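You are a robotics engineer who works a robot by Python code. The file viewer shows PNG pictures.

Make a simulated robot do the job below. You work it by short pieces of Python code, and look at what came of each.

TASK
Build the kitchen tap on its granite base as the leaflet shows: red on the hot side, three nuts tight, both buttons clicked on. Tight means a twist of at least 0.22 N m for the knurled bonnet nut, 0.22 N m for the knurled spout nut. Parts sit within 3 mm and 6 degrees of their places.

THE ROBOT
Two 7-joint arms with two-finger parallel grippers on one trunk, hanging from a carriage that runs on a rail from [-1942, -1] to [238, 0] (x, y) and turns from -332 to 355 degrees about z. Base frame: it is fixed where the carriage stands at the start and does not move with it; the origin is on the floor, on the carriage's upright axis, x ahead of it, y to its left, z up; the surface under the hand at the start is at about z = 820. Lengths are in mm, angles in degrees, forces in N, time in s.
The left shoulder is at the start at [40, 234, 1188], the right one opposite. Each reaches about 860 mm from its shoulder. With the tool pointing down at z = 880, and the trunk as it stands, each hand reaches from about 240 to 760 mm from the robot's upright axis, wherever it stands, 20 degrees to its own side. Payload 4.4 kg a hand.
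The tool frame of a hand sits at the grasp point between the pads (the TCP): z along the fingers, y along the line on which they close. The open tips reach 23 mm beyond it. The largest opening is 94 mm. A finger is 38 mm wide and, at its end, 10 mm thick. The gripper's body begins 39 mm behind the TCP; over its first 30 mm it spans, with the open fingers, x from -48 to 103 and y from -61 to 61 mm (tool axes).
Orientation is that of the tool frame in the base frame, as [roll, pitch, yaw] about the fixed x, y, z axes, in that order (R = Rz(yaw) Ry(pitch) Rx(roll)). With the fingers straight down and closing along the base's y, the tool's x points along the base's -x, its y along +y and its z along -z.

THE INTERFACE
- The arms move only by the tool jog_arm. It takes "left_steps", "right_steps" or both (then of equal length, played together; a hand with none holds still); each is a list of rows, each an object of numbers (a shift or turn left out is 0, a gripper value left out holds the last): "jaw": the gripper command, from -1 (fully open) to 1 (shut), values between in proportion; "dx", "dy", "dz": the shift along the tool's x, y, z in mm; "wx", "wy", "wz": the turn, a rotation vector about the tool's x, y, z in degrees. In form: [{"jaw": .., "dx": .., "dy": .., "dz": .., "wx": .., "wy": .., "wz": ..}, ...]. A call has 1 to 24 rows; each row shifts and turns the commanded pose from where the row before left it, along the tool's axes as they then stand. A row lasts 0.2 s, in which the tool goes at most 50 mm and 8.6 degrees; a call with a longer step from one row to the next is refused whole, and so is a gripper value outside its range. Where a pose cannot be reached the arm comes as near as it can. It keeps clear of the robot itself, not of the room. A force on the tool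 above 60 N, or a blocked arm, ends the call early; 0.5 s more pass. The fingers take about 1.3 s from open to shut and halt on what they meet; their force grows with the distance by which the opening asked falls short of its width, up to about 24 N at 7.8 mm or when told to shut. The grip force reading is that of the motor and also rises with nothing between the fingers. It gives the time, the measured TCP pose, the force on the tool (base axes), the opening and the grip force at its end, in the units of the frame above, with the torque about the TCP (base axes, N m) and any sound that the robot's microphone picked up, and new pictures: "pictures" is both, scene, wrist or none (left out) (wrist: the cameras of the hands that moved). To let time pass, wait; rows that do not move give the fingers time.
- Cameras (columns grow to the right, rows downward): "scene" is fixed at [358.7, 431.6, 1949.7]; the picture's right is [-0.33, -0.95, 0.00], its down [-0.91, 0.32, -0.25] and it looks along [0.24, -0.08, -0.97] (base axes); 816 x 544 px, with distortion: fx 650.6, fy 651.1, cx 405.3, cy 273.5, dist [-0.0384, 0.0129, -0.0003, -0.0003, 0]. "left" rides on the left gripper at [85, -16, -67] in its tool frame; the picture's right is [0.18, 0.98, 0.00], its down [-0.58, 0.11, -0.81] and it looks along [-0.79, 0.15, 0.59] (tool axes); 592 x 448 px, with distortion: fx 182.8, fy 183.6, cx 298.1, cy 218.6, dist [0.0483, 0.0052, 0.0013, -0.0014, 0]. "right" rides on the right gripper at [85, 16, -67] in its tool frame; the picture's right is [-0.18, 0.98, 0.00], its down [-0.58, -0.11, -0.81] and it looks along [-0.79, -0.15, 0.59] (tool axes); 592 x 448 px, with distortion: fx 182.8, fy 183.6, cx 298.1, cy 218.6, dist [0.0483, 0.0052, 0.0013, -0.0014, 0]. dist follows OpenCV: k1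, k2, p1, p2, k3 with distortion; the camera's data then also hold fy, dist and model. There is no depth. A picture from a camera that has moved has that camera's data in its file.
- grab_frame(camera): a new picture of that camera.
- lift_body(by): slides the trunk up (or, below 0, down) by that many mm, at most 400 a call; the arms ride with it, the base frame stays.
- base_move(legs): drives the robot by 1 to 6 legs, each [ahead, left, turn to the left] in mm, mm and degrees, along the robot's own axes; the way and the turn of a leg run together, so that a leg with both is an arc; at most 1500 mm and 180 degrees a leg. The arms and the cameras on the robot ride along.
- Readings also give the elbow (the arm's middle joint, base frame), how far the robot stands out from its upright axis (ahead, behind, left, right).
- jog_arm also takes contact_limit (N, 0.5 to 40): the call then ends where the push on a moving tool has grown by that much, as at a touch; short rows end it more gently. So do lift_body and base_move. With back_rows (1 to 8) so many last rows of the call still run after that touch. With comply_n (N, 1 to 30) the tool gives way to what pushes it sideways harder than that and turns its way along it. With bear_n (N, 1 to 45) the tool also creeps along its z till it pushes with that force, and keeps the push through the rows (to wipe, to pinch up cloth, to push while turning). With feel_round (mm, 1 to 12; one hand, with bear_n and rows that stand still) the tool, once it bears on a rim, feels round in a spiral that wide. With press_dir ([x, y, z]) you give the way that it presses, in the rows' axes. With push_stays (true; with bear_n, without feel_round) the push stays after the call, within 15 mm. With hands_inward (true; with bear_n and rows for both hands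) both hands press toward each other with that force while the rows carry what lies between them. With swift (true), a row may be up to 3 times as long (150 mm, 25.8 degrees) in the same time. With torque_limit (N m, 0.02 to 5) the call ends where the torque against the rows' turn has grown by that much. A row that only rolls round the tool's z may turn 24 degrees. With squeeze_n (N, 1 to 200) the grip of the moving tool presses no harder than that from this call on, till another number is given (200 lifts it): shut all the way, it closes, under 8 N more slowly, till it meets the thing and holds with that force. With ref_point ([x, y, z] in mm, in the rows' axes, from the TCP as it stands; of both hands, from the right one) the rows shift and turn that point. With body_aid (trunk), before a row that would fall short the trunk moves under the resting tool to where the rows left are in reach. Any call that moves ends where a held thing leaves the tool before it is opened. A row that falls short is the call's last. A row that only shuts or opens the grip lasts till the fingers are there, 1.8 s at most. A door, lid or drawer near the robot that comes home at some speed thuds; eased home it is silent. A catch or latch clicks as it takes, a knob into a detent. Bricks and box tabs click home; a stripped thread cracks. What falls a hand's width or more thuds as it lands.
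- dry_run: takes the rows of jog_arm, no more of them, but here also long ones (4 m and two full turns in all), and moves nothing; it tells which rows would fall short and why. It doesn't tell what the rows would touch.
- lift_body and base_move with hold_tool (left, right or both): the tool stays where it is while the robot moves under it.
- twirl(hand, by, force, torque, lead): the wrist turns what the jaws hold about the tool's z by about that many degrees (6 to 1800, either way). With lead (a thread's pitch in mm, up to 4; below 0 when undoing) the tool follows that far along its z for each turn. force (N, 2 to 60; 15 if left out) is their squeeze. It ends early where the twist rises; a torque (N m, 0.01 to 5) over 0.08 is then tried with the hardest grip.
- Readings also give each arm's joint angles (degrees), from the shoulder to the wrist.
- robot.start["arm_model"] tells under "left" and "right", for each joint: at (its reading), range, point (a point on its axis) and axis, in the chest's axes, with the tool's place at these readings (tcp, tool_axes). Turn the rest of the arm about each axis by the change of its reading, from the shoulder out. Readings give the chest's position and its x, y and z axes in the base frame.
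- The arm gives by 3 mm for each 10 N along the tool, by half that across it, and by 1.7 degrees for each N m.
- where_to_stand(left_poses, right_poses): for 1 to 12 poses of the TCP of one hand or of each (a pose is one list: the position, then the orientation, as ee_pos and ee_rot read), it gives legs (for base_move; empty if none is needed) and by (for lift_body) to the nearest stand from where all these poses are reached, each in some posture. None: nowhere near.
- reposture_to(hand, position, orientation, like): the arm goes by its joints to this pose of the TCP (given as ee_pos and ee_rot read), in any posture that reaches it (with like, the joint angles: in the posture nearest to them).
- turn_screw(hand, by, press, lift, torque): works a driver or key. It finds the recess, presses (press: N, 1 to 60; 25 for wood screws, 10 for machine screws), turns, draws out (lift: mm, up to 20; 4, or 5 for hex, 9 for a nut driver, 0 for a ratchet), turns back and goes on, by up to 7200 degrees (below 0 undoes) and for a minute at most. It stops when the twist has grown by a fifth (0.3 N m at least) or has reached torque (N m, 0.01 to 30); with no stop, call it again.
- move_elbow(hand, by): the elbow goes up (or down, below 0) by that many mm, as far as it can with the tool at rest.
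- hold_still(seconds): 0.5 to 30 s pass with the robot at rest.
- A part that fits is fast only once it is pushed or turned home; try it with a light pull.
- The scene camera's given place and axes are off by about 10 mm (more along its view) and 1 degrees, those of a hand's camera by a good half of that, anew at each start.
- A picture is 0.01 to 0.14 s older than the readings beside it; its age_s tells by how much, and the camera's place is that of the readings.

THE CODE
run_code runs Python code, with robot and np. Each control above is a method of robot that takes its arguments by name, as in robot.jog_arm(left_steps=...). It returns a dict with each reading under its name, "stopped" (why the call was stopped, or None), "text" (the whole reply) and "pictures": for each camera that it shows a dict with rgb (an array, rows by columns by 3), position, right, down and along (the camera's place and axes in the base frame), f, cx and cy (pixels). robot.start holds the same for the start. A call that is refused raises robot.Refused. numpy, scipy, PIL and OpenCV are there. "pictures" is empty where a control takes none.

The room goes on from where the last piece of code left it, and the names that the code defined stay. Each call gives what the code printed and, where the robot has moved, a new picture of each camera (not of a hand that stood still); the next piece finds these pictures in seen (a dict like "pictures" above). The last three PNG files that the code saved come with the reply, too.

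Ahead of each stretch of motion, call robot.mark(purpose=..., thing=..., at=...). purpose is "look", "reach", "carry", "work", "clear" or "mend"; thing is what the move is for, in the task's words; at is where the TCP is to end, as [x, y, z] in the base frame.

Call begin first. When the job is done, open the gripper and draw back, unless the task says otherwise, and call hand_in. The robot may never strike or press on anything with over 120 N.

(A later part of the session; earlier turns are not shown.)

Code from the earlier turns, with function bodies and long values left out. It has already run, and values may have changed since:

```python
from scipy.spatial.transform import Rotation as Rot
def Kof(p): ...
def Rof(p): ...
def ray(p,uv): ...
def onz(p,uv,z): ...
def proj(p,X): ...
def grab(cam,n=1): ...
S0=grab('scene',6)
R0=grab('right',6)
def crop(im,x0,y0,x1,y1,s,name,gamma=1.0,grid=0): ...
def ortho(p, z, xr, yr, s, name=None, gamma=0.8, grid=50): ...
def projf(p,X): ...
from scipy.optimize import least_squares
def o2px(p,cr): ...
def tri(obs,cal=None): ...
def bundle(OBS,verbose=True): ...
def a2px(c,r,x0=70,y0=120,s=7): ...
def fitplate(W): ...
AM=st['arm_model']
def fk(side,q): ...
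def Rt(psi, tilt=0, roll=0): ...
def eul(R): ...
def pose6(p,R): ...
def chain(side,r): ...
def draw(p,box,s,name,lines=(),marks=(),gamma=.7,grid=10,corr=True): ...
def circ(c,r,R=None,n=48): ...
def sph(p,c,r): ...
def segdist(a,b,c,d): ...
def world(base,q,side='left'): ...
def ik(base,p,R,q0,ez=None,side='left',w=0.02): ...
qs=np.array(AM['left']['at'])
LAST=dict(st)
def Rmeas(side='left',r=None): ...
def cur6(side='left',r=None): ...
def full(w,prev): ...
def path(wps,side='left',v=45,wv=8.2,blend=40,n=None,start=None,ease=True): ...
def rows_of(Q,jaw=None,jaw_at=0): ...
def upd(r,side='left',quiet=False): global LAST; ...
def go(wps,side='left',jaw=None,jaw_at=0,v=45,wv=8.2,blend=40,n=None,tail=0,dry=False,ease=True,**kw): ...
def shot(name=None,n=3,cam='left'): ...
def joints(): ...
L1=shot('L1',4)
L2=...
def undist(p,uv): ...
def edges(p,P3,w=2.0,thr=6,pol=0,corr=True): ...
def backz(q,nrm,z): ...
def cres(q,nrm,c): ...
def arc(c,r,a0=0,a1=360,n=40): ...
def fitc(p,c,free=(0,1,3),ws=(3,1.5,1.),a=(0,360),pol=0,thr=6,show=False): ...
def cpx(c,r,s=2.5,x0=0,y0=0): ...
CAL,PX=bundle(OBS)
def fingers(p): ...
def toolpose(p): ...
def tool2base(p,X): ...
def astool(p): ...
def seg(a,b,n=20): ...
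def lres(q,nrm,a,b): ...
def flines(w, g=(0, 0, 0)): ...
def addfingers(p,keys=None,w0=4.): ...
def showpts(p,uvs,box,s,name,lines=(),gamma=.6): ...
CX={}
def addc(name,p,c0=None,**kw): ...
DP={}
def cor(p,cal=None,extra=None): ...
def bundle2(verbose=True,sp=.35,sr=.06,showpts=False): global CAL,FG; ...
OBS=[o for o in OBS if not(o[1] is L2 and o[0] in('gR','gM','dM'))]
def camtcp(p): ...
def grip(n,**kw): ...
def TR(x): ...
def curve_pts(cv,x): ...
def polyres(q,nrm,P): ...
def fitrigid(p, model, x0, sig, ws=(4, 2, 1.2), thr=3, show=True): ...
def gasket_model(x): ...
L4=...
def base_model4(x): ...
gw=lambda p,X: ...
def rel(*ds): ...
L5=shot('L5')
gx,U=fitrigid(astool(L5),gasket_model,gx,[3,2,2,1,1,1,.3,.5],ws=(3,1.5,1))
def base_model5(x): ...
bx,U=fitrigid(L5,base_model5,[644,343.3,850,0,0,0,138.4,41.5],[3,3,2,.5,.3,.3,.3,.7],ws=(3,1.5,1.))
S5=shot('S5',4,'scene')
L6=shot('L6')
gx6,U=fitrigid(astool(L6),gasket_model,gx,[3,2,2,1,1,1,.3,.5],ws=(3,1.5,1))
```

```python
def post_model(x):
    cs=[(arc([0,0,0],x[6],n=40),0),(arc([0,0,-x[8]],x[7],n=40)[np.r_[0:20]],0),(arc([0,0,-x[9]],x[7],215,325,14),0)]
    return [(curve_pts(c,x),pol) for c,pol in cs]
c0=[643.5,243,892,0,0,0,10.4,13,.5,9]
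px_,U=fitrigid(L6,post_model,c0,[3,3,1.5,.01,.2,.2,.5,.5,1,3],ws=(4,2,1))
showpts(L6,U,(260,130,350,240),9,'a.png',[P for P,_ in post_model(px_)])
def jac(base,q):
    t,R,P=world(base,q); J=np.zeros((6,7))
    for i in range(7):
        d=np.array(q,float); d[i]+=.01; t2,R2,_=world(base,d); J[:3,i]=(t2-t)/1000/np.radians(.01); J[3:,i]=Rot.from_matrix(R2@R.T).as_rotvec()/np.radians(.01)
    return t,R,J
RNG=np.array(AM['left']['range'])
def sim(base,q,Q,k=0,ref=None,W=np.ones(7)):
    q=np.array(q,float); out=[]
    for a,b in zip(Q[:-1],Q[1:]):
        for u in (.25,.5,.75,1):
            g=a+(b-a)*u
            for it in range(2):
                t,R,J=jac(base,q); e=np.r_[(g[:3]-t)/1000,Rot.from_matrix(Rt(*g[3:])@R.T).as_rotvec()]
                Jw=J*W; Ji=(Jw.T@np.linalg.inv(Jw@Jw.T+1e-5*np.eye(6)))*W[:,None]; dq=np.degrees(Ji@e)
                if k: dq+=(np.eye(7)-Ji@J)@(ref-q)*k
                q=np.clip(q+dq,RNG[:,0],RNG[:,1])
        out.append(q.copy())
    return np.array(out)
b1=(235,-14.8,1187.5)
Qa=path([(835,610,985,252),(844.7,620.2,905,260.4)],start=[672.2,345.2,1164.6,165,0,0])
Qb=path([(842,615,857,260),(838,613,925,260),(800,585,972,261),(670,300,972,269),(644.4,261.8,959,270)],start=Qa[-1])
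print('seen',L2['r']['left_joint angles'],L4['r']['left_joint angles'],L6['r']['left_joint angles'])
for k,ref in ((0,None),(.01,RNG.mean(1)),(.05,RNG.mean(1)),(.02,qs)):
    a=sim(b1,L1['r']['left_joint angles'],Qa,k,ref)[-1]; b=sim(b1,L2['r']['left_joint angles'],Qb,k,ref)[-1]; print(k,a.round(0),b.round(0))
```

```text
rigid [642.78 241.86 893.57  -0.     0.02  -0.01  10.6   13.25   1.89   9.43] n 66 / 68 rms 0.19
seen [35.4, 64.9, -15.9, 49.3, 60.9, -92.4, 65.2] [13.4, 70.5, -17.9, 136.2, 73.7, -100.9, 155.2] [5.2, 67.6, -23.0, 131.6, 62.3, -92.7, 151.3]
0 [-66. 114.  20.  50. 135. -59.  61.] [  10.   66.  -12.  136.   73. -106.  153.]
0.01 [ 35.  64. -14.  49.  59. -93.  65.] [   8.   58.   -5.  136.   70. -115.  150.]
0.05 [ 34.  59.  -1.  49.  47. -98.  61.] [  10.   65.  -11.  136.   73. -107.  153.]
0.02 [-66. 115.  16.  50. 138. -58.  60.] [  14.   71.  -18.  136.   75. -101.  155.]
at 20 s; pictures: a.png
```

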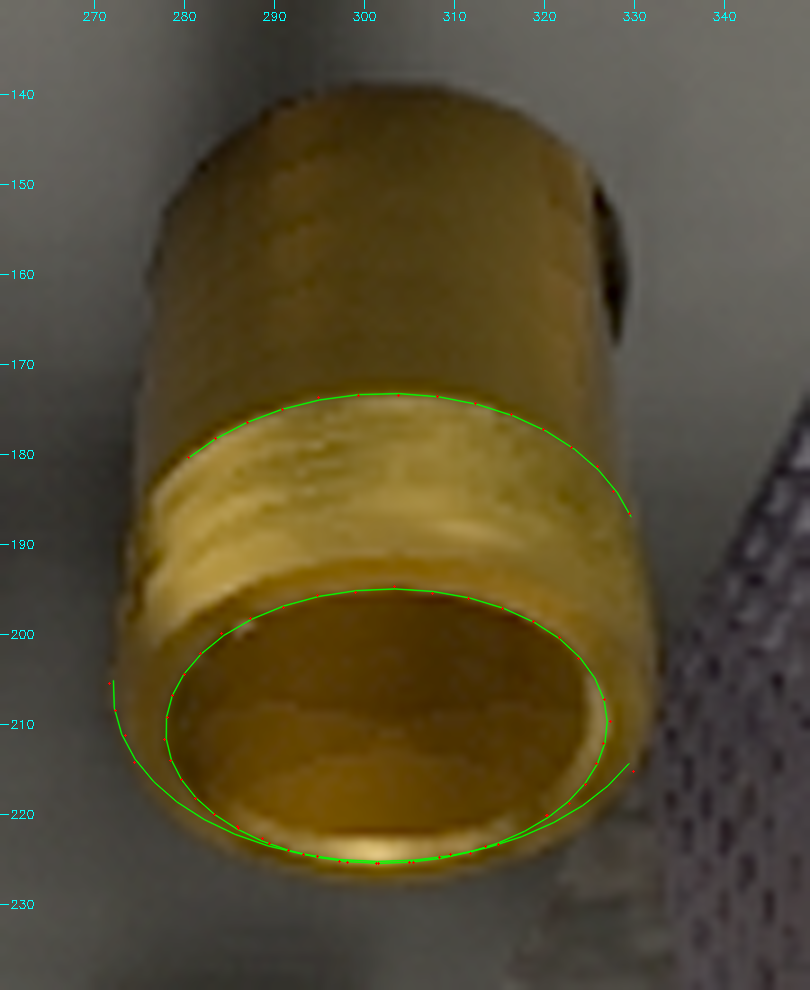

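```python
S6=shot('S6',5,'scene')
def fitmulti(ps,model,x0,sig,ws=(3,1.5,1.),thr=3,show=True):
    x=np.array(x0,float); x0=x.copy(); sig=np.array(sig,float); qs_=[cor(p,extra=DP.get(id(p))) for p in ps]
    for w in ws:
        U=[[edges(q,P,w,thr,pol,corr=False) for P,pol in model(x,i)] for i,q in enumerate(qs_)]; N=[[undist(p,u) if len(u) else None for u in Ui] for p,Ui in zip(ps,U)]
        def f(x): return np.concatenate([polyres(q,n,P)/.3 for i,q in enumerate(qs_) for n,(P,_) in zip(N[i],model(x,i)) if n is not None]+[(x-x0)/sig*2])
        s=least_squares(f,x,loss='cauchy',f_scale=1.5); x=s.x
    r=s.fun[:-len(x)]*.3; ok=np.abs(r)<.8
    if show: print('multi',x,'n',ok.sum(),'/',len(r),'rms %.2f'%np.sqrt((r[ok]**2).mean()))
    return x,U
def deck_model(x,i):
    W=x[6]/2; T=x[7]; L=x[8]
    if i==0: cs=[seg([W,-125,0],[W,125,0],30),seg([-W,-125,0],[-W,125,0],30),seg([-24,L,0],[24,L,0],8),seg([-24,-L,0],[24,-L,0],8)]+[arc([0,y,0],14.25,100,260,14) for y in(-101.6,0,101.6)]
    else: cs=[seg([W,-100,0],[W,20,0],24),seg([-W,-100,0],[-W,20,0],24),seg([-W,-100,-T],[-W,0,-T],20),arc([0,0,0],14.25,n=30)]
    return [(curve_pts(c,x),0) for c in cs]
dx,U=fitmulti([S6,L2],deck_model,[977,633,841,-6,14,0,56,8,132],[4,4,4,1,4,.3,1.5,2,2],ws=(5,3,1.5,1))
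showpts(L2,U[1],(0,0,220,220),5,'a.png',[P for P,_ in deck_model(dx,1)])
showpts(S6,U[0],(90,120,270,200),7,'b.png',[P for P,_ in deck_model(dx,0)])
print(curve_pts(np.array([[28,-52,0],[28,-52,-dx[7]],[-28,-52,0],[-28,-52,-dx[7]]]),dx))
TL=tri([(S0,(226.3,66)),(R0,(569.3,293.3))]); LE=(PX['lfBL'],TL); print(LE)
```

```text
multi [976.02 632.02 843.36  -5.83  18.16   1.62  58.17   8.95 131.66] n 199 / 200 rms 0.18
[[997.24 577.86 833.16]
 [994.49 578.38 824.67]
 [944.25 582.77 850.62]
 [941.5  583.29 842.12]]
(array([807.42, 482.2 , 830.88]), array([ 956.51,  477.1 , 1091.19]))
at 20 s; pictures: a.png, b.png
```

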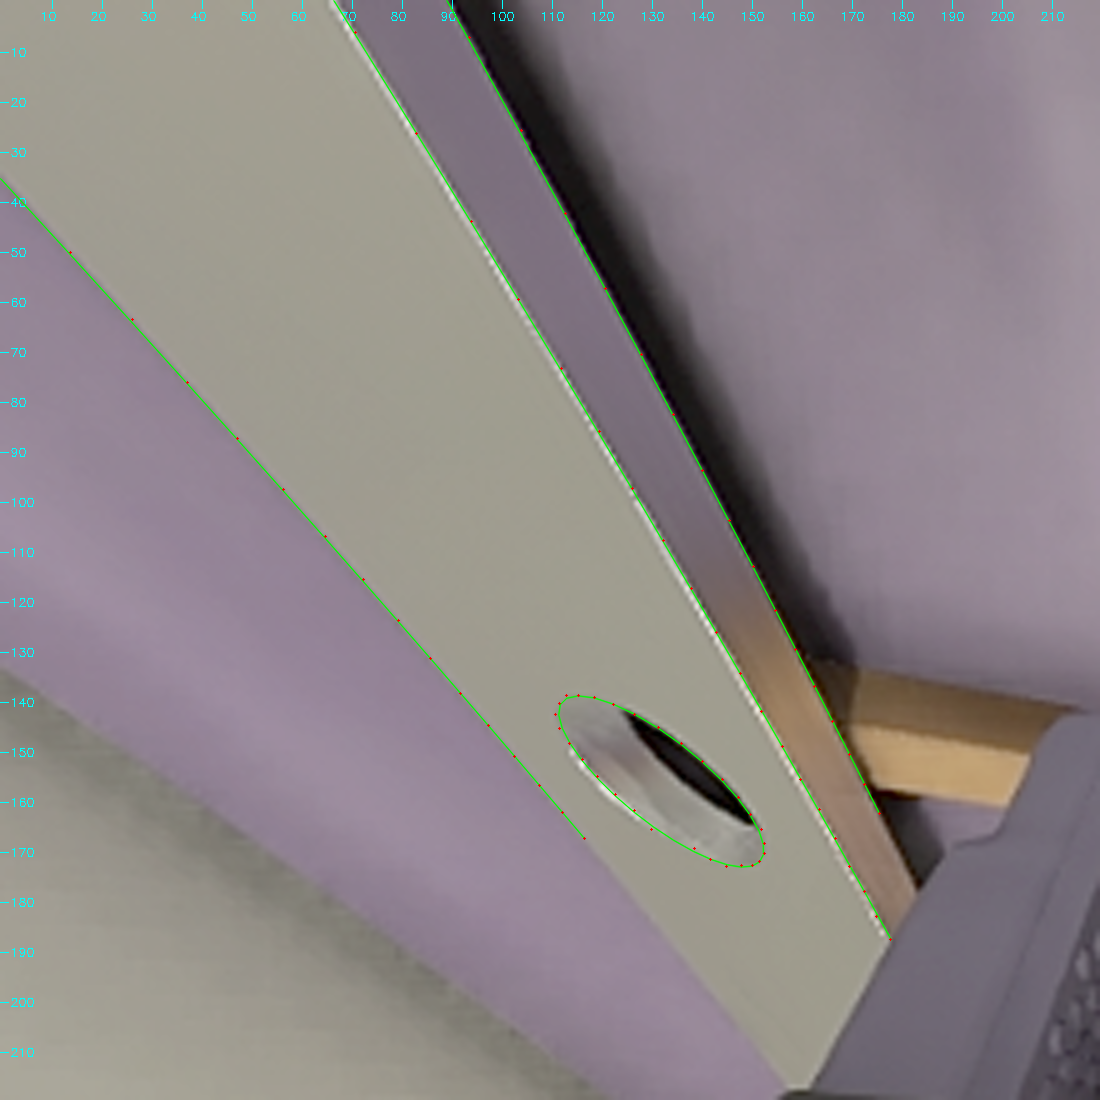

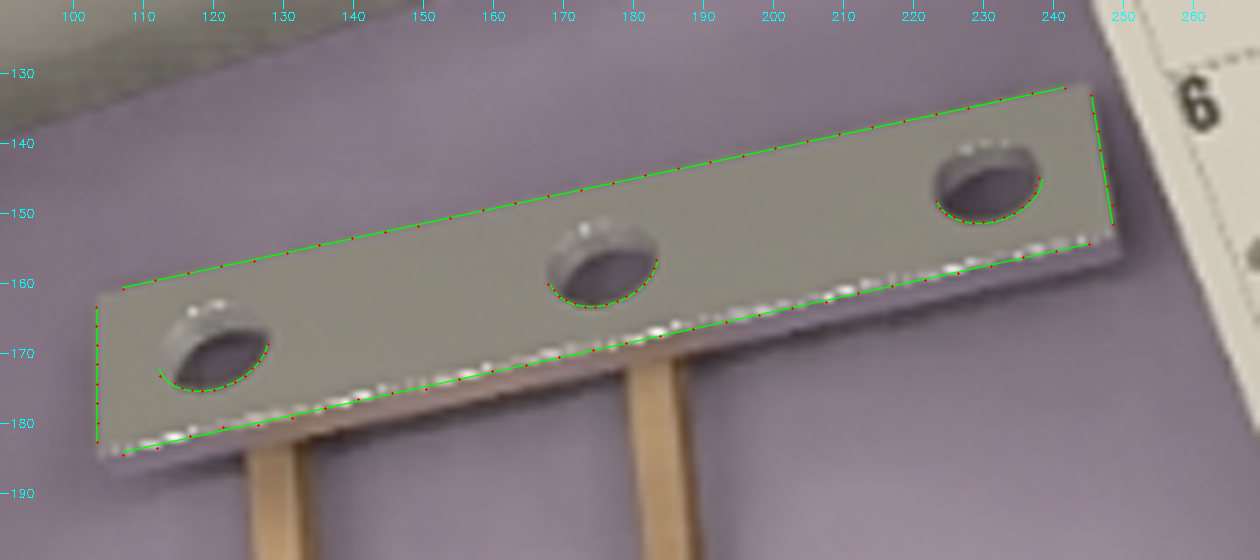

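```python
def gpose(s,tilt,zlow,up=0,psi=84.2):
    u=np.array([np.cos(np.radians(psi)),np.sin(np.radians(psi)),0]); R=Rt(psi,tilt)
    tip=np.array([974.7,632.3,0])-u*s; tip[2]=zlow+19*abs(np.sin(np.radians(tilt)))+up
    return tuple(tip-R[:,2]*23)+(psi,tilt,0)
def holdsim(b0,b1_,q,pose,k,ref):
    for u in np.linspace(0,1,9)[1:]:
        b=np.array(b0)+(np.array(b1_)-np.array(b0))*u; q=sim(b,q,np.array([pose,pose]),k,ref)[-1]
    return q
def report(b,qq):
    m=[]
    for q in qq:
        t,R,P=world(b,q); m.append([segdist(P[4],P[5],*LE)[0],min(segdist(P[1],P[3],np.array([x,y,800.]),np.array([x,y,z]))[0] for x,y,z in((644,345,928),(644,446,893),(754,418,887),(698,563,884))),P[3,2],np.linalg.norm(t-0)])
    m=np.array(m); return 'leaf %.0f post %.0f elbowz %.0f'%(m[:,0].min(),m[:,1].min(),m[:,2].min())
pre=(780,610,985,84.2,0,0)
Qa=path([(642,262,965,262),(690,420,990,175),pre],blend=60); print(len(Qa)-1)
G=gpose(52,8,826); print(np.array(G))
Qb=path([gpose(35,8,826,70),gpose(52,8,826,40),G],start=pre,blend=30)
for h,zc in ((-35,1080),(-30,1060),(-40,1080),(-35,1040)):
  for k,ref in ((.01,RNG.mean(1)),(.02,qs),(.01,(qs+RNG.mean(1))/2)):
    qa=sim(b1,LAST['left_joint angles'],Qa,k,ref); q=holdsim(b1,(238,h,1187.5),qa[-1],pre,k,ref); q=holdsim((238,h,1187.5),(238,h,zc),q,pre,k,ref)
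    qb=sim((238,h,zc),q,Qb,k,ref); print(h,zc,k,qa[-1].round(),qb[-1].round(),'err %.1f'%np.linalg.norm(world((238,h,zc),qb[-1])[0]-G[:3]),report((238,h,zc),qb))
```

```text
25
[969.12 577.38 851.42  84.2    8.     0.  ]
-35 1080 0.01 [ 27.  91. -35.  74.  93. -83. -97.] [  44.   85.  -52.   36.   86.  -80. -110.] err 0.0 leaf 60 post 140 elbowz 1051
-35 1080 0.02 [ 10.  91. -18.  74.  93. -82. -97.] [  28.   82.  -26.   36.   77.  -83. -110.] err 0.0 leaf 59 post 129 elbowz 1038
-35 1080 0.01 [ 20.  91. -28.  74.  93. -83. -97.] [  37.   84.  -41.   36.   83.  -81. -110.] err 0.0 leaf 60 post 136 elbowz 1046
-30 1060 0.01 [ 27.  91. -35.  74.  93. -83. -97.] [  51.   74.  -30.   34.   59.  -90. -112.] err 0.0 leaf 56 post 103 elbowz 1006
-30 1060 0.02 [ 10.  91. -18.  74.  93. -82. -97.] [  50.   74.  -29.   34.   58.  -91. -112.] err 0.0 leaf 56 post 102 elbowz 1005
-30 1060 0.01 [ 20.  91. -28.  74.  93. -83. -97.] [  49.   73.  -26.   34.   56.  -91. -113.] err 0.0 leaf 55 post 100 elbowz 1002
-40 1080 0.01 [ 27.  91. -35.  74.  93. -83. -97.] [  54.   93.  -79.   38.  103.  -73. -111.] err 0.0 leaf 59 post 155 elbowz 1078
-40 1080 0.02 [ 10.  91. -18.  74.  93. -82. -97.] [  24.   94.  -55.   38.  109.  -71. -112.] err 0.0 leaf 58 post 161 elbowz 1086
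-40 1080 0.01 [ 20.  91. -28.  74.  93. -83. -97.] [  43.   93.  -70.   38.  105.  -73. -111.] err 0.0 leaf 59 post 157 elbowz 1081
-35 1040 0.01 [ 27.  91. -35.  74.  93. -83. -97.] [  42.   86.  -40.   38.   79.  -86. -109.] err 0.0 leaf 60 post 113 elbowz 1021
-35 1040 0.02 [ 10.  91. -18.  74.  93. -82. -97.] [  27.   83.  -16.   38.   70.  -89. -110.] err 0.0 leaf 59 post 102 elbowz 1007
-35 1040 0.01 [ 20.  91. -28.  74.  93. -83. -97.] [  32.   85.  -26.   38.   75.  -88. -110.] err 0.0 leaf 59 post 108 elbowz 1014
at 20 s; pictures: none, as the robot has not moved
```

```python
def release(w,**kw): return upd(robot.jog_arm(left_steps=[{'jaw':1-w/47.}],**kw))
robot.mark(purpose='clear',thing='gasket',at=[642,262,965])
release(74)
robot.mark(purpose='reach',thing='deck plate',at=[float(v) for v in G[:3]])
wps=[(642,262,965,266),(690,420,990,175),pre]
r=go(wps,blend=60,wv=8.5,v=48,dry=True)
go(wps,blend=60,wv=8.5,v=48); joints()
L7=shot('L7')
crop(L7,0,0,592,280,2.5,'a.png',.6,20)
```

```text
t 20.7 [641.4 260.6 875.5 269.8  -0.   -0.1] F [-0.2, 0.2, 1.0] T [0.01, 0.03, -0.02] w 73.3 gf 0.0 | stop: None | left joints allow a turn about the tool's z of: [330.0, -30.0]
25 rows: every row is in reach
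t 25.9 [779.  607.2 987.3  86.4  -0.2  -0.1] F [-0.3, 1.0, 1.0] T [-0.02, -0.01, 0.05] w 73.3 gf 0.0 | stop: None | left joints allow a turn about the tool's z of: [70.0, -260.0]
t 26.6 [781.9 612.1 987.7  84.2   0.   -0.1] F [-0.2, 1.3, 0.0] T [0.02, 0.01, 0.0] w 73.3 gf 0.1 | stop: None | left joints allow a turn about the tool's z of: [70.0, -270.0]
[17.2, 90.4, -24.6, 73.3, 92.6, -82.8, -97.7] elbow [460.3, 569.0, 1185.3] chest [234.1, 1.6, 1189.3] [234.1, -1.2, -14.8]
at 27 s; pictures: scene, left, a.png
```

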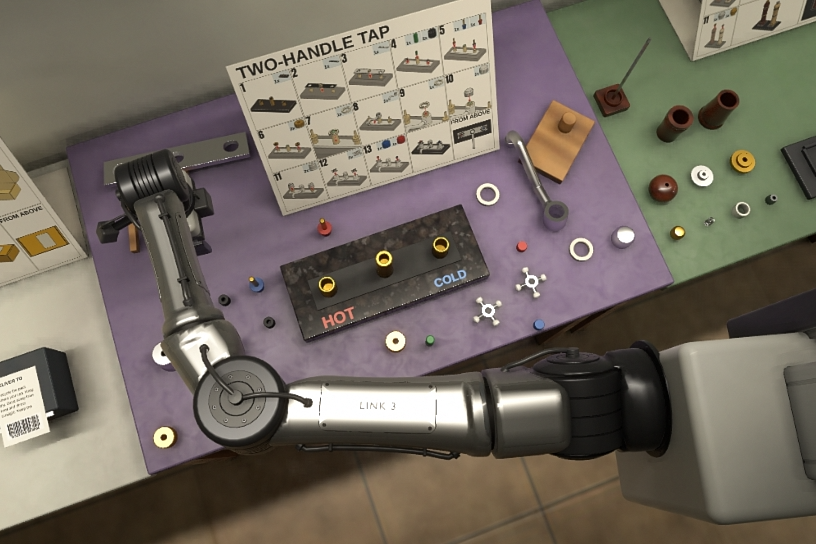

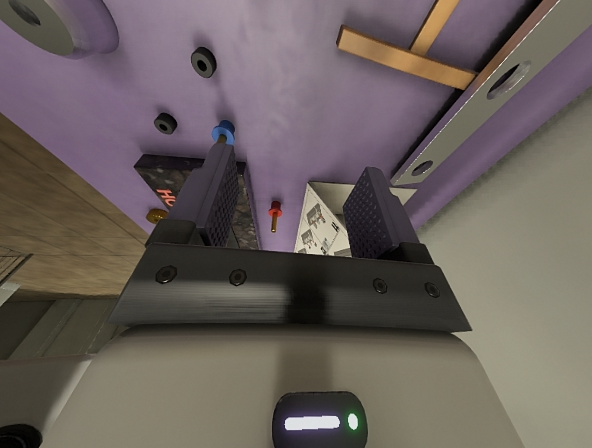

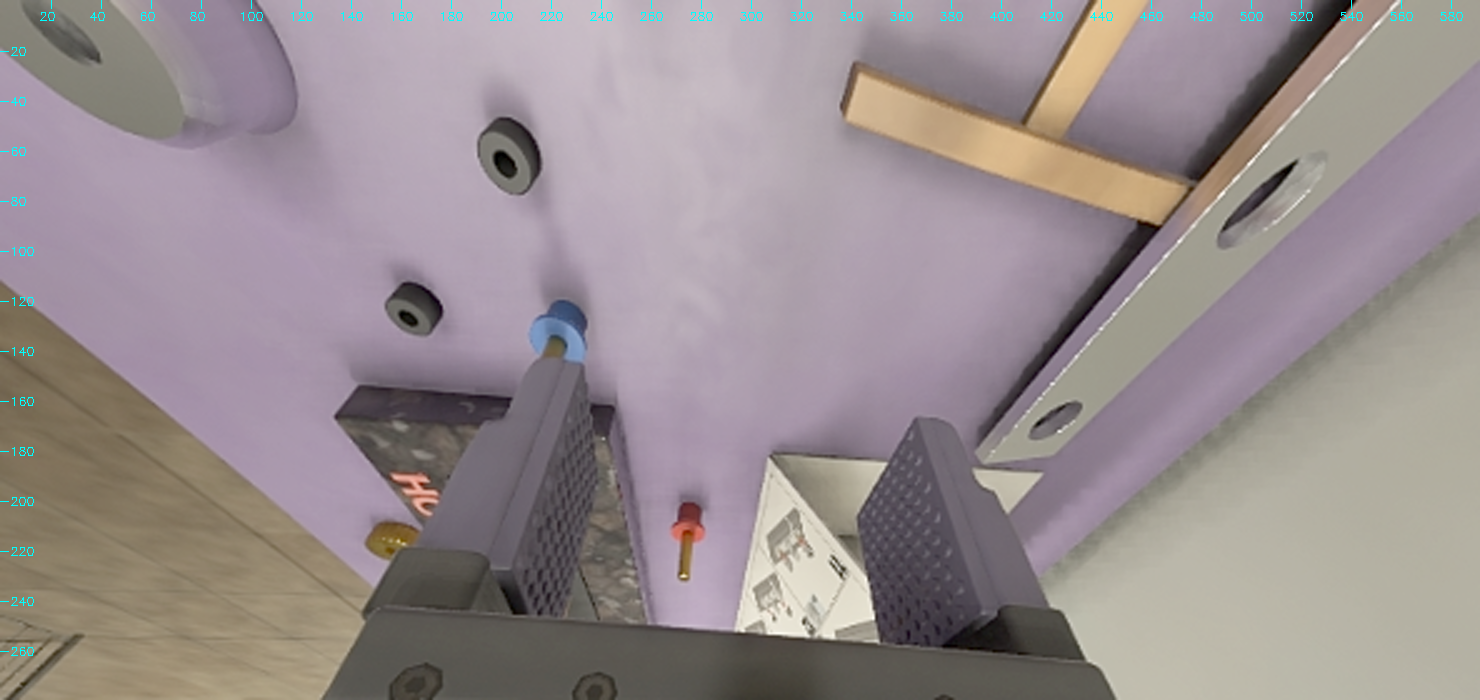

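```python
upd(robot.base_move(legs=[[0,0,-20]],hold_tool='left')); joints()
upd(robot.lift_body(by=-108,hold_tool='left')); joints()
print(LAST['right_ee_pos'])
r=go([gpose(35,8,826,70),gpose(52,8,826,40),G],blend=30,v=30,dry=True)
bnow=lambda:(LAST['chest position'][0],LAST['robot x, y, heading'][2],LAST['chest position'][2])
Qb=path([gpose(35,8,826,70),gpose(52,8,826,40),G],blend=30,v=30)
qb=sim(bnow(),LAST['left_joint angles'],Qb,.01,(qs+RNG.mean(1))/2); print(qb[-1],report(bnow(),qb))
```

```text
t 30.0 [779.1 615.4 986.9  84.3   0.1  -0.4] F [0.4, 0.3, 0.4] T [-0.02, 0.01, 0.0] w 73.3 gf 0.0 | stop: None | 
[31.5, 119.7, -85.4, 78.1, 134.0, -53.1, -116.4] elbow [528.1, 496.1, 1323.0] chest [234.1, 1.7, 1189.1] [232.6, 1.6, -34.7]
t 32.4 [779.4 615.1 987.4  84.3   0.1  -0.4] F [-0.2, 0.0, 0.4] T [-0.01, 0.02, 0.0] w 73.3 gf 0.0 | stop: None | 
[29.2, 128.1, -75.9, 77.3, 135.3, -65.0, -117.3] elbow [502.0, 483.2, 1264.6] chest [234.3, 0.1, 1080.1] [232.6, 1.6, -34.7]
[305.2, -512.5, 1063.0]
11 rows: every row is in reach
[  31.28   79.24  -19.98   33.77   67.76  -85.76 -112.13] leaf 56 post 119 elbowz 1027
at 32 s; pictures: scene, right, left
```

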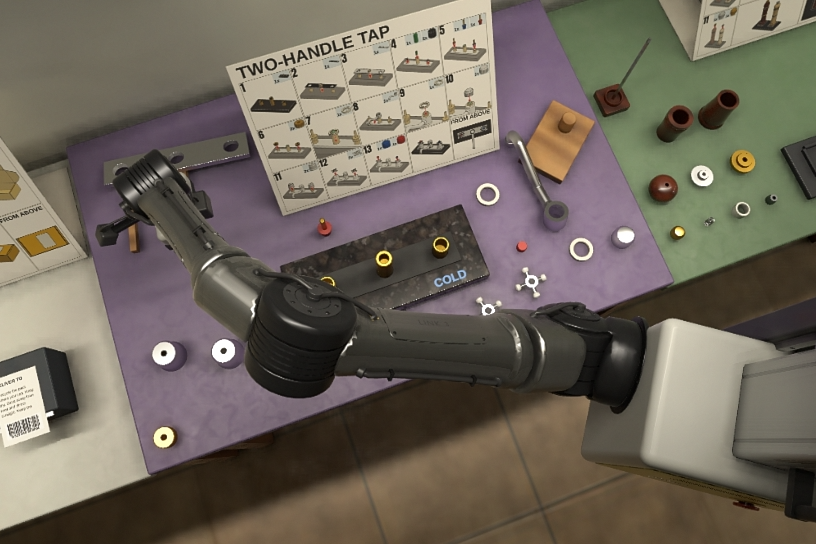

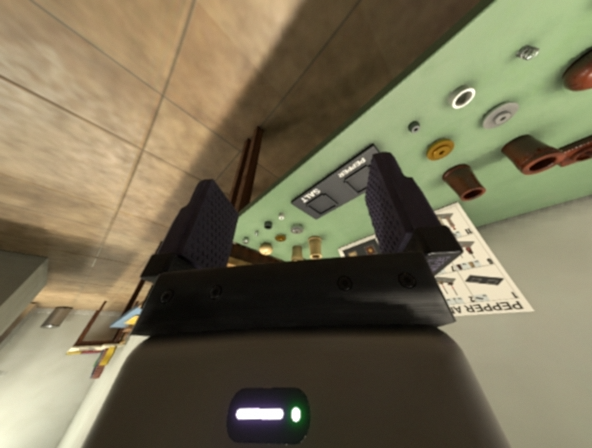

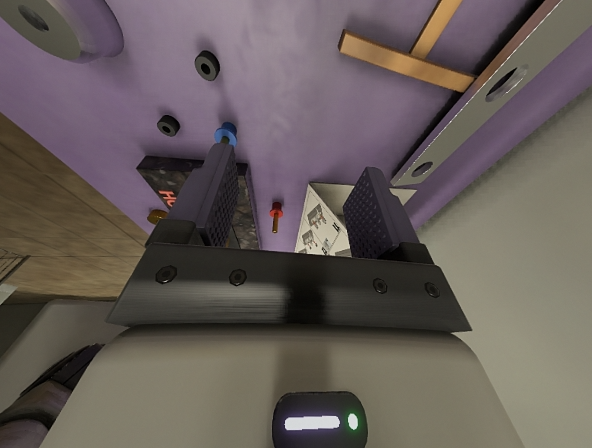

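```python
H=gpose(48,8,826,42)
for pose in (H,G):
    q=qb[-1]
    for ez in (980,1020,1060,1100,1130,1150):
        q,e=ik(bnow(),np.array(pose[:3]),Rt(*pose[3:]),q,ez=ez,w=.002); P=world(bnow(),q)[2]; print(ez,P[3].round(),round(e,1),'%.0f'%segdist(P[4],P[5],*LE)[0],end=' | ')
    print()
```

```text
980 [701. 376. 989.] 2.0 37 | 1020 [ 672.  423. 1020.] 0.0 61 | 1060 [ 664.  438. 1060.] 0.0 68 | 1100 [ 668.  433. 1095.] 0.2 68 | 1130 [ 670.  431. 1096.] 1.3 67 | 1150 [ 671.  431. 1096.] 1.9 67 | 
980 [681. 399. 980.] 0.0 38 | 1020 [ 665.  431. 1020.] 0.0 55 | 1060 [ 667.  435. 1060.] 0.0 59 | 1100 [ 674.  428. 1084.] 0.6 57 | 1130 [ 673.  429. 1085.] 1.6 57 | 1150 [ 672.  429. 1085.] 2.1 57 |
at 32 s; pictures: none, as the robot has not moved
```

```python
go([(930,612,950,84.2,6,0),H],blend=30,v=32,jaw=78); joints()
P=chain('left',LAST); print('W',P[5],'gap',segdist(P[4],P[5],*LE))
L8=shot('L8'); print(camtcp(L8))
def deck_model2(x,i=0):
    W=x[6]/2; T=x[7]; L=x[8]
    cs=[seg([W,-110,0],[W,10,0],24),seg([-W,-110,0],[-W,10,0],24),seg([-W,-110,-T],[-W,0,-T],20),arc([0,0,0],14.25,n=40),arc([0,-101.6,0],14.25,n=30)]
    return [(curve_pts(c,x),0) for c in cs]
draw(L8,(120,0,480,270),4,'a.png',[P for P,_ in deck_model2(dx)],gamma=.7,grid=20)
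```

```text
t 34.7 [970.   581.5  892.6   84.01   7.9    0.1 ] F [-0.1, 0.2, 0.4] T [0.0, 0.02, 0.03] w 77.6 gf 0.1 | stop: None | left joints allow a turn about the tool's z of: [60.0, -290.0]
[-47.3, 102.1, 7.1, 33.9, 121.9, -72.7, -114.4] elbow [673.8, 426.8, 1114.7] chest [234.3, 0.0, 1079.6] [232.5, 1.6, -34.7]
W [ 967.62  558.77 1052.64] gap (np.float64(65.70996188755196), np.float64(0.7437185929648241))
[969.44 582.16 892.41  84.15   8.05   0.08]
at 35 s; pictures: scene, left, a.png
```

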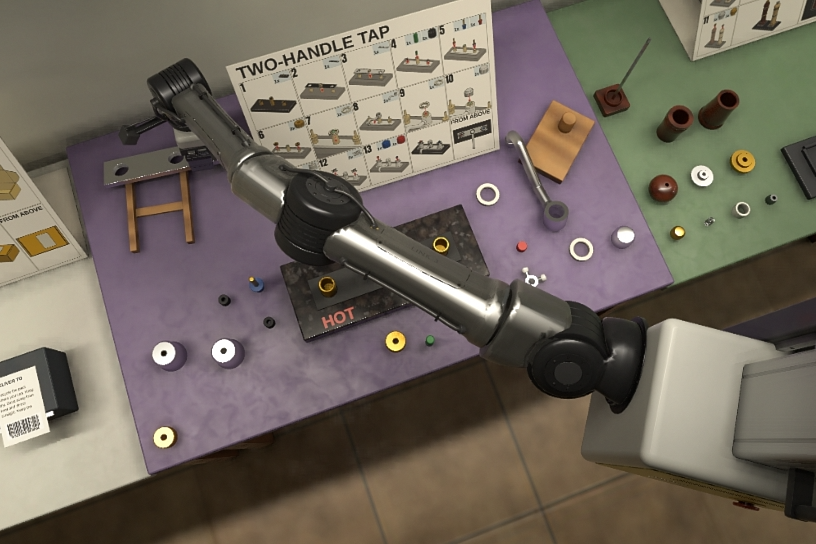

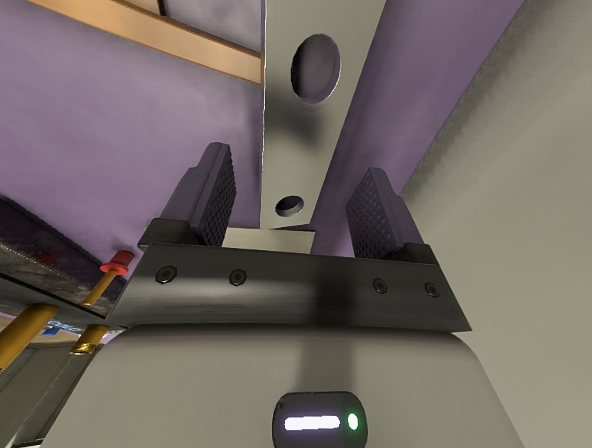

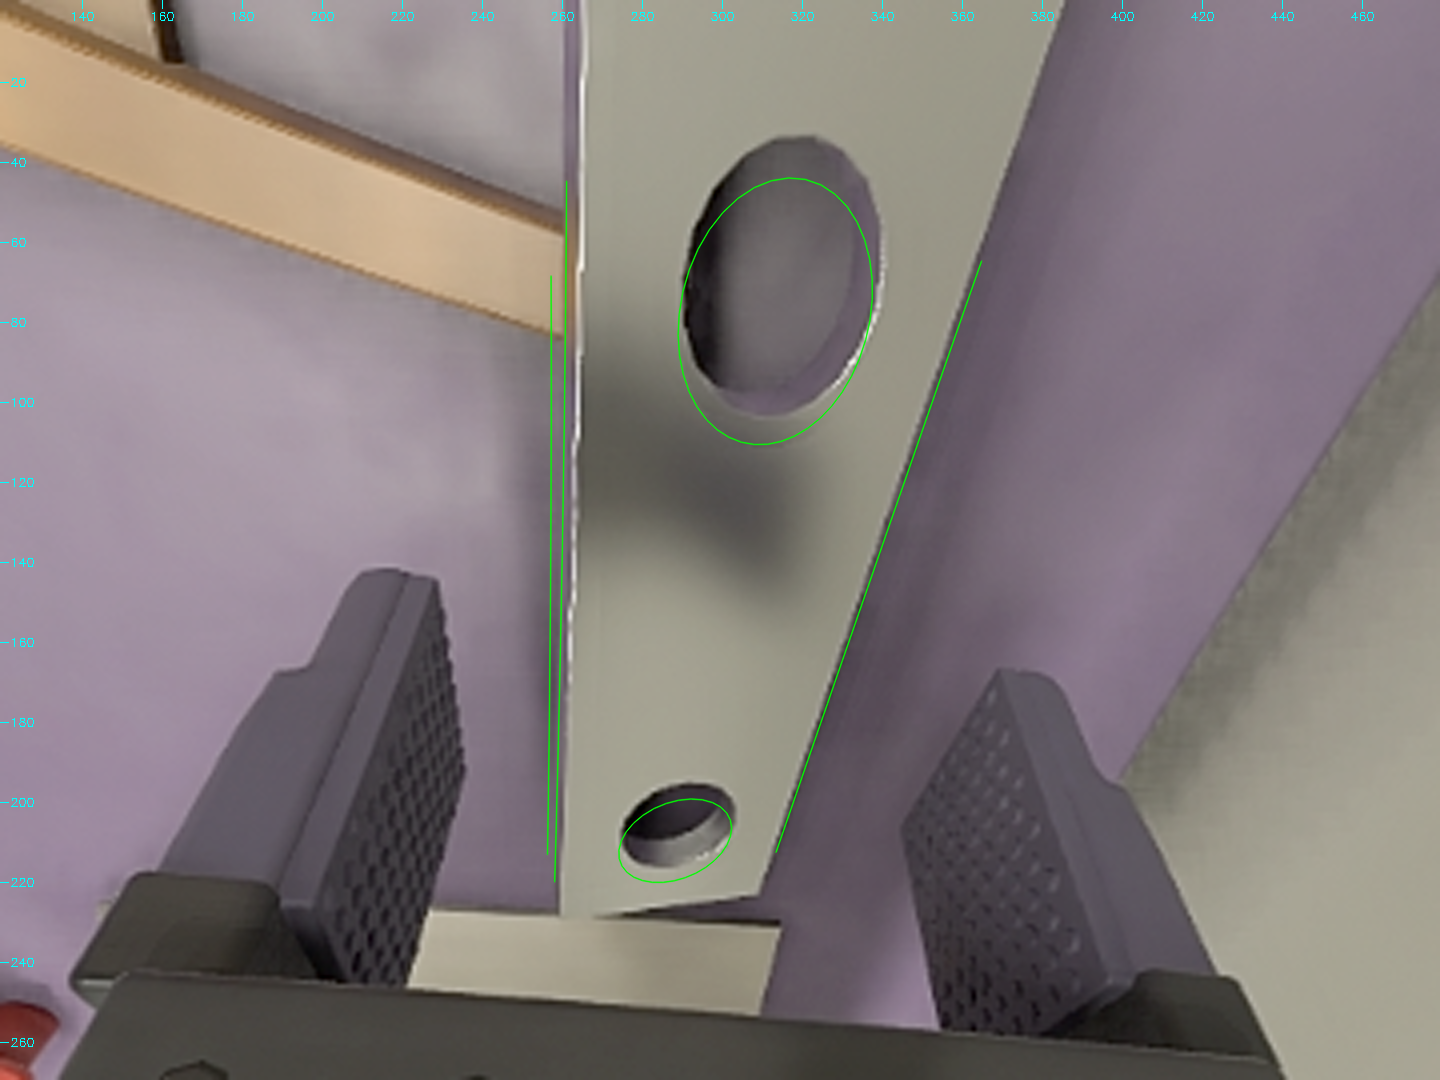

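```python
x8,U=fitrigid(L8,deck_model2,dx+np.array([1,3.5,-1,0,0,-1.6,-2,0,0]),[4,4,4,1,4,1,.5,1,2],ws=(6,3,1.5,1))
showpts(L8,U,(220,0,400,240),4.5,'a.png',[P for P,_ in deck_model2(x8)])
x2,U=fitrigid(L2,lambda x:deck_model(x,1),dx,[4,4,4,1,4,1,1,1,2],ws=(2,1))
xs,U=fitrigid(S6,lambda x:deck_model(x,0),dx,[4,4,4,1,1,1,1,1,2],ws=(2,1))
OBS=[o for o in OBS if o[0] not in('dM','dR')]
for p,x,sg in ((L8,x8,.25),(L2,x2,.4),(S6,xs,.25)):
    OBS.append(('dM',p,projf(cor(p),x[:3]),sg))
    if p is not L2: OBS.append(('dR',p,projf(cor(p),curve_pts(np.array([[0,-101.6,0]]),x)[0]),sg))
for k,v in dict(seat1=(504,163),seat2=(408,318),redtip=(684,577),lfBL=(769,457),bFL=(335,415),nut2=(391,547)).items(): OBS.append((k,L7,cpx(*v),.5))
addc('cold_i',L6,[642.8,241.9,893.5,10.6],ws=(1.5,1))
bundle2(sp=.8,sr=.12,showpts=True)
```

```text
rigid [976.61 635.42 841.69  -5.81  17.12   1.68  55.92  -0.08 131.66] n 138 / 140 rms 0.22
rigid [975.53 631.6  843.8   -5.96  18.12   1.6   57.72   8.93 131.66] n 81 / 81 rms 0.19
rigid [976.93 632.36 841.66  -5.84  18.26   1.47  58.54   8.95 131.95] n 118 / 119 rms 0.17
{'scene': array([  4.78, -11.25,   8.82,  -0.33,   1.  ,   0.64]), 'left': array([ 0.76,  1.69,  4.77, -0.42, -0.16,  0.15]), 'right': array([-0.75, -1.84, -0.22, -0.09,  0.83,  0.33])} sd left [0.23 0.57 0.75 0.13 0.1  0.1 ] FG [ 0.63 -0.22 -0.13] pts rms 0.3 finger [ 0.1 -0.3 -0.  -0.  -0.3 -0.2 -0.1  0.   0.   0.3  0.4  0.1  0.1  0.2  0.  -0.  -0.2]
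{'L0': [-0.24, -0.5, -0.9, 0.1, -0.09, -0.0], 'R0': [-0.04, -0.09, -0.01, -0.01, 0.04, 0.02], 'L1': [0.41, 0.07, -0.51, 0.0, -0.03, 0.01], 'L2': [0.21, 0.58, -0.15, -0.05, 0.07, 0.03], 'L8': [0.05, 0.67, 0.42, -0.05, 0.01, -0.0], 'L7': [0.14, 0.33, 0.16, -0.08, 0.03, -0.02], 'L6': [-2.02, -0.59, 2.68, 0.03, -0.05, -0.01]}
cold_i [644.76 243.73 891.6   10.42] [('S0', 0.13), ('L1', 0.16), ('R0', 0.29), ('L6', 0.17)]
gM [855.99 698.06 840.08  14.26] [('S0', 0.22), ('L1', 0.12), ('L2', 0.12)]
gR [838.53 598.18 840.39  14.27] [('S0', 0.3), ('L1', 0.18), ('L2', 0.2)]
hot_i [644.46 446.96 891.56  10.5 ] [('S0', 0.11), ('L1', 0.25), ('L0', 0.43)]
mid_i [644.35 345.61 926.93   8.45] [('S0', 0.22), ('L1', 0.31), ('R0', 0.48), ('L0', 0.19)]
{'bBL': [712.4, 514.2, 852.4], 'bBR': [714.2, 176.6, 849.2], 'bFL': [576.5, 513.8, 850.8], 'bFR': [577.0, 175.9, 847.9], 'bell2': [601.7, 645.3, 861.8], 'bluebtn': [467.1, 123.6, 832.1], 'bluetip': [697.8, 563.6, 883.1], 'cold': [644.7, 244.0, 891.4], 'dM': [976.5, 634.1, 842.0], 'dR': [966.7, 532.9, 838.3], 'gBL': [903.6, 820.5, 843.4], 'gBR': [860.4, 564.0, 840.0], 'gFL': [849.9, 829.9, 841.3], 'gFR': [806.4, 573.1, 839.7], 'gM': [855.3, 698.2, 839.9], 'gR': [837.5, 597.6, 841.1], 'green': [503.4, 314.2, 857.1], 'h1': [519.4, 200.1, 839.6], 'h2': [542.0, 108.8, 839.7], 'hot': [645.2, 446.8, 891.9], 'lfBL': [808.7, 483.9, 828.1], 'lfBR': [801.0, 61.6, 825.2], 'mid': [644.1, 345.4, 926.4], 'nut1': [501.9, 783.3, 837.7], 'nut2': [523.6, 369.4, 835.9], 'peg': [797.5, -65.4, 874.0], 'redbtn': [608.7, 97.2, 831.6], 'redtip': [755.5, 419.8, 884.3], 'ring1': [722.6, 117.7, 826.9], 'ring2': [568.3, -2.6, 826.5], 'seat1': [693.9, 625.8, 836.3], 'seat2': [629.5, 563.0, 836.5], 'spout': [640.7, 23.8, 860.5], 'tFL': [453.7, 826.3, 822.6], 'wood': [852.4, -66.7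, 841.2]}
at 35 s; pictures: a.png
```

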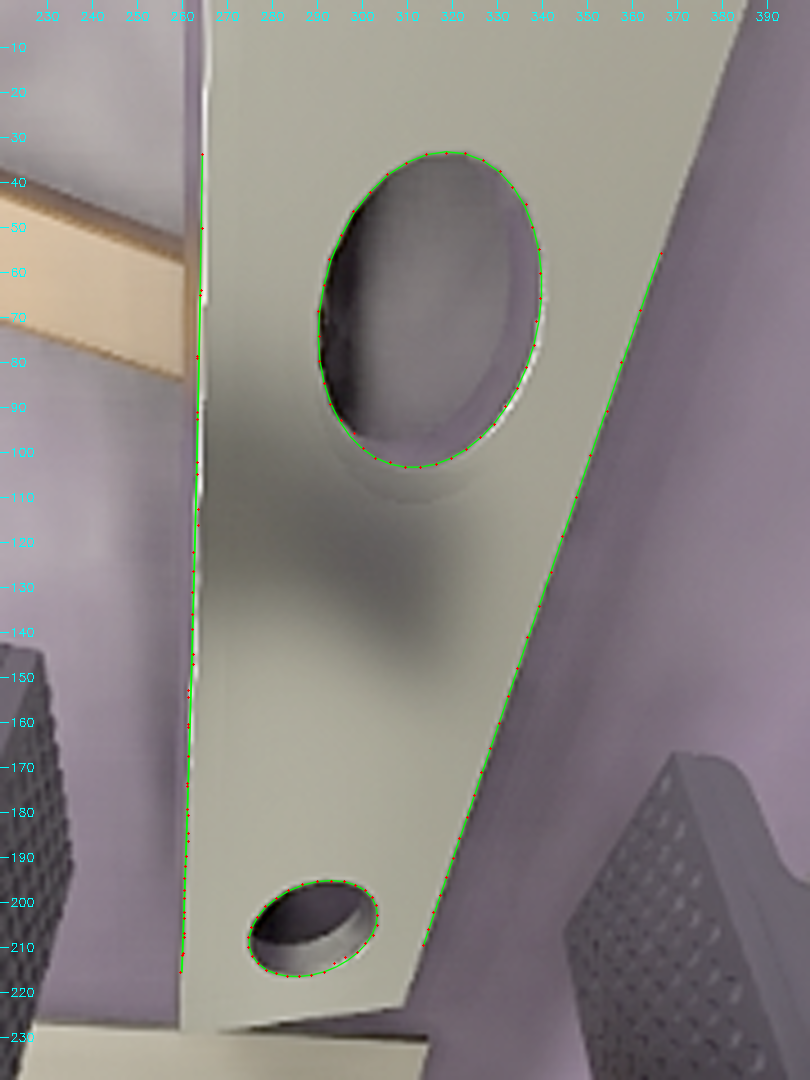

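```python
def gpose(s,tilt,zlow,up=0,psi=84.2):
    u=np.array([np.cos(np.radians(psi)),np.sin(np.radians(psi)),0]); R=Rt(psi,tilt)
    tip=np.array([975.3,634.3,0])-u*s; tip[2]=zlow+19*abs(np.sin(np.radians(tilt)))+up
    return tuple(tip-R[:,2]*23)+(psi,tilt,0)
G=gpose(55,5.5,825.5); print(np.array(G))
r=go([gpose(55,5.5,825.5,25),G],v=5,blend=8,dry=True)
if 'every row' in r['text']:
    r=go([gpose(55,5.5,825.5,25),G],v=5,blend=8,jaw=72,contact_limit=4.5,ease=False); joints()
    P=chain('left',LAST); print('W',P[5],'gap',segdist(P[4],P[5],*LE))
    L9=shot('L9'); print(camtcp(L9))
    x9,U=fitrigid(L9,deck_model2,list(PX['dM'])+[-5.8,17.3,1.6,56,8.5,131.7],[4,4,4,1,4,1,.3,.3,2],ws=(5,3,1.5,1))
    t,R=toolpose(L9); print('rear top edge in tool',(curve_pts(np.array([[28,-36,0],[28,-74,0],[-28,-36,-8.5],[-28,-74,-8.5]]),x9)-t)@R)
    showpts(L9,U,(180,40,420,270),5,'a.png',[P for P,_ in deck_model2(x9)])
```

```text
[969.52 577.39 850.22  84.2    5.5    0.  ]
11 rows: every row is in reach
t 37.0 [968.6  577.4  850.3   84.77   5.5   -0.3 ] F [0.4, 0.6, 0.4] T [-0.04, -0.02, -0.02] w 71.4 gf 0.0 | stop: None | left joints allow a turn about the tool's z of: [50.0, -290.0]
[-62.6, 102.1, 14.3, 31.8, 131.3, -69.0, -116.6] elbow [684.6, 417.3, 1094.5] chest [234.2, 0.2, 1079.6] [232.5, 1.6, -34.7]
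W [ 965.04  561.94 1011.98] gap (np.float64(59.69479230378322), np.float64(0.6582914572864321))
[967.93 576.4  850.82  84.72   5.56  -0.34]
rigid [976.54 633.76 840.85  -5.64  16.72   1.74  55.73  10.26 131.7 ] n 133 / 133 rms 0.22
rear top edge in tool [[ 20.03  29.77  21.34]
 [-17.89  29.52  18.8 ]
 [ 20.94 -26.26  13.08]
 [-16.97 -26.51  10.55]]
at 37 s; pictures: scene, left, a.png
```

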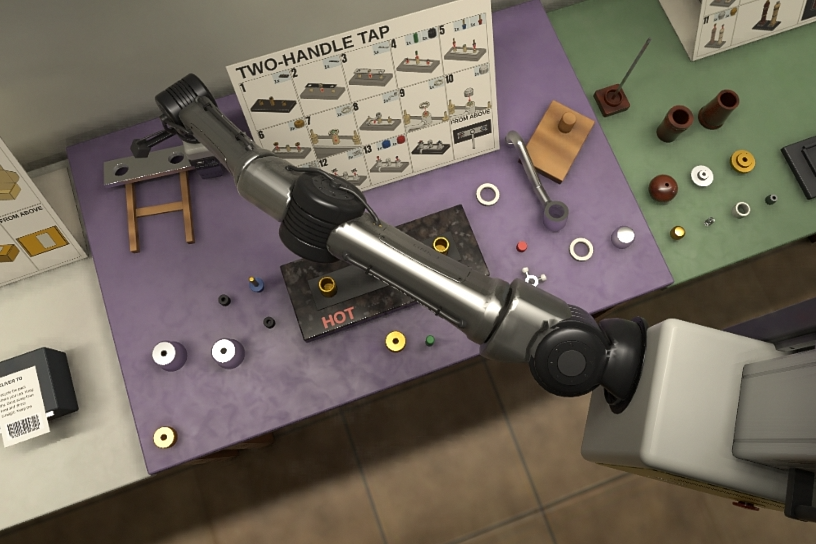

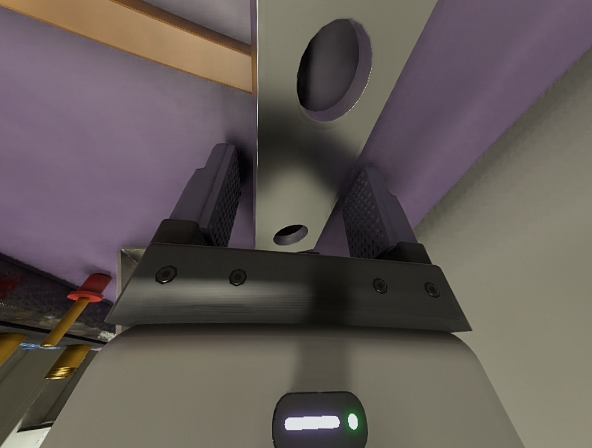

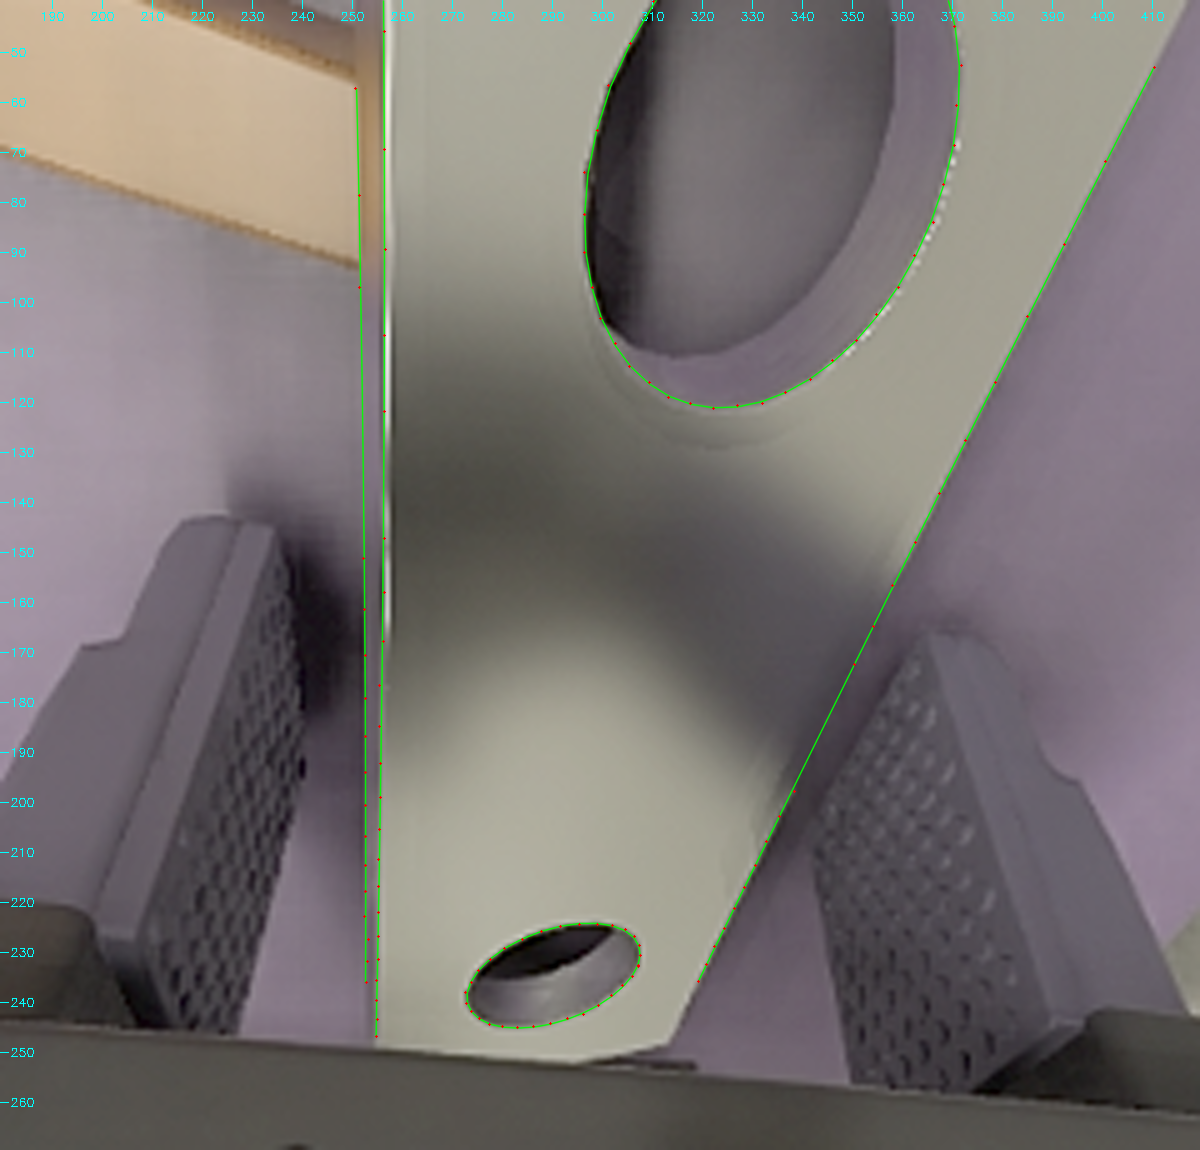

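```python
c=cur6(); 
r=go(rel((1.6,0.3,-2,-.4,-1.3,.3),(1.6,0.3,-6.5,-.4,-1.3,.3)),v=1.5,blend=.3,contact_limit=4,ease=False); joints()
L10=shot('L10'); print(camtcp(L10))
x10,U=fitrigid(L10,deck_model2,x9,[4,4,4,1,4,1,.3,.3,2],ws=(5,3,1.5,1))
t,R=toolpose(L10); print('rear top edge in tool',(curve_pts(np.array([[28,-36,0],[28,-74,0],[-28,-36,-9.5],[-28,-74,-9.5]]),x10)-t)@R)
```

```text
t 38.5 [969.4 577.7 846.6  84.1   4.4   0. ] F [0.3, -0.5, -0.5] T [0.03, -0.01, -0.04] w 71.4 gf 0.1 | stop: None | left joints allow a turn about the tool's z of: [50.0, -290.0]
[-66.1, 106.1, 2.1, 28.5, 149.5, -68.2, -122.6] elbow [694.8, 407.2, 1089.8] chest [234.5, -0.0, 1076.5] [232.5, 1.6, -34.7]
[969.18 576.84 847.13  84.03   4.4   -0.08]
rigid [977.39 633.61 841.24  -5.73  16.8    1.75  55.63  10.3  131.7 ] n 129 / 133 rms 0.24
rear top edge in tool [[ 20.47  29.19  16.74]
 [-17.49  29.35  14.98]
 [ 20.56 -27.15   9.57]
 [-17.4  -26.99   7.81]]
at 38 s; pictures: scene, left
```

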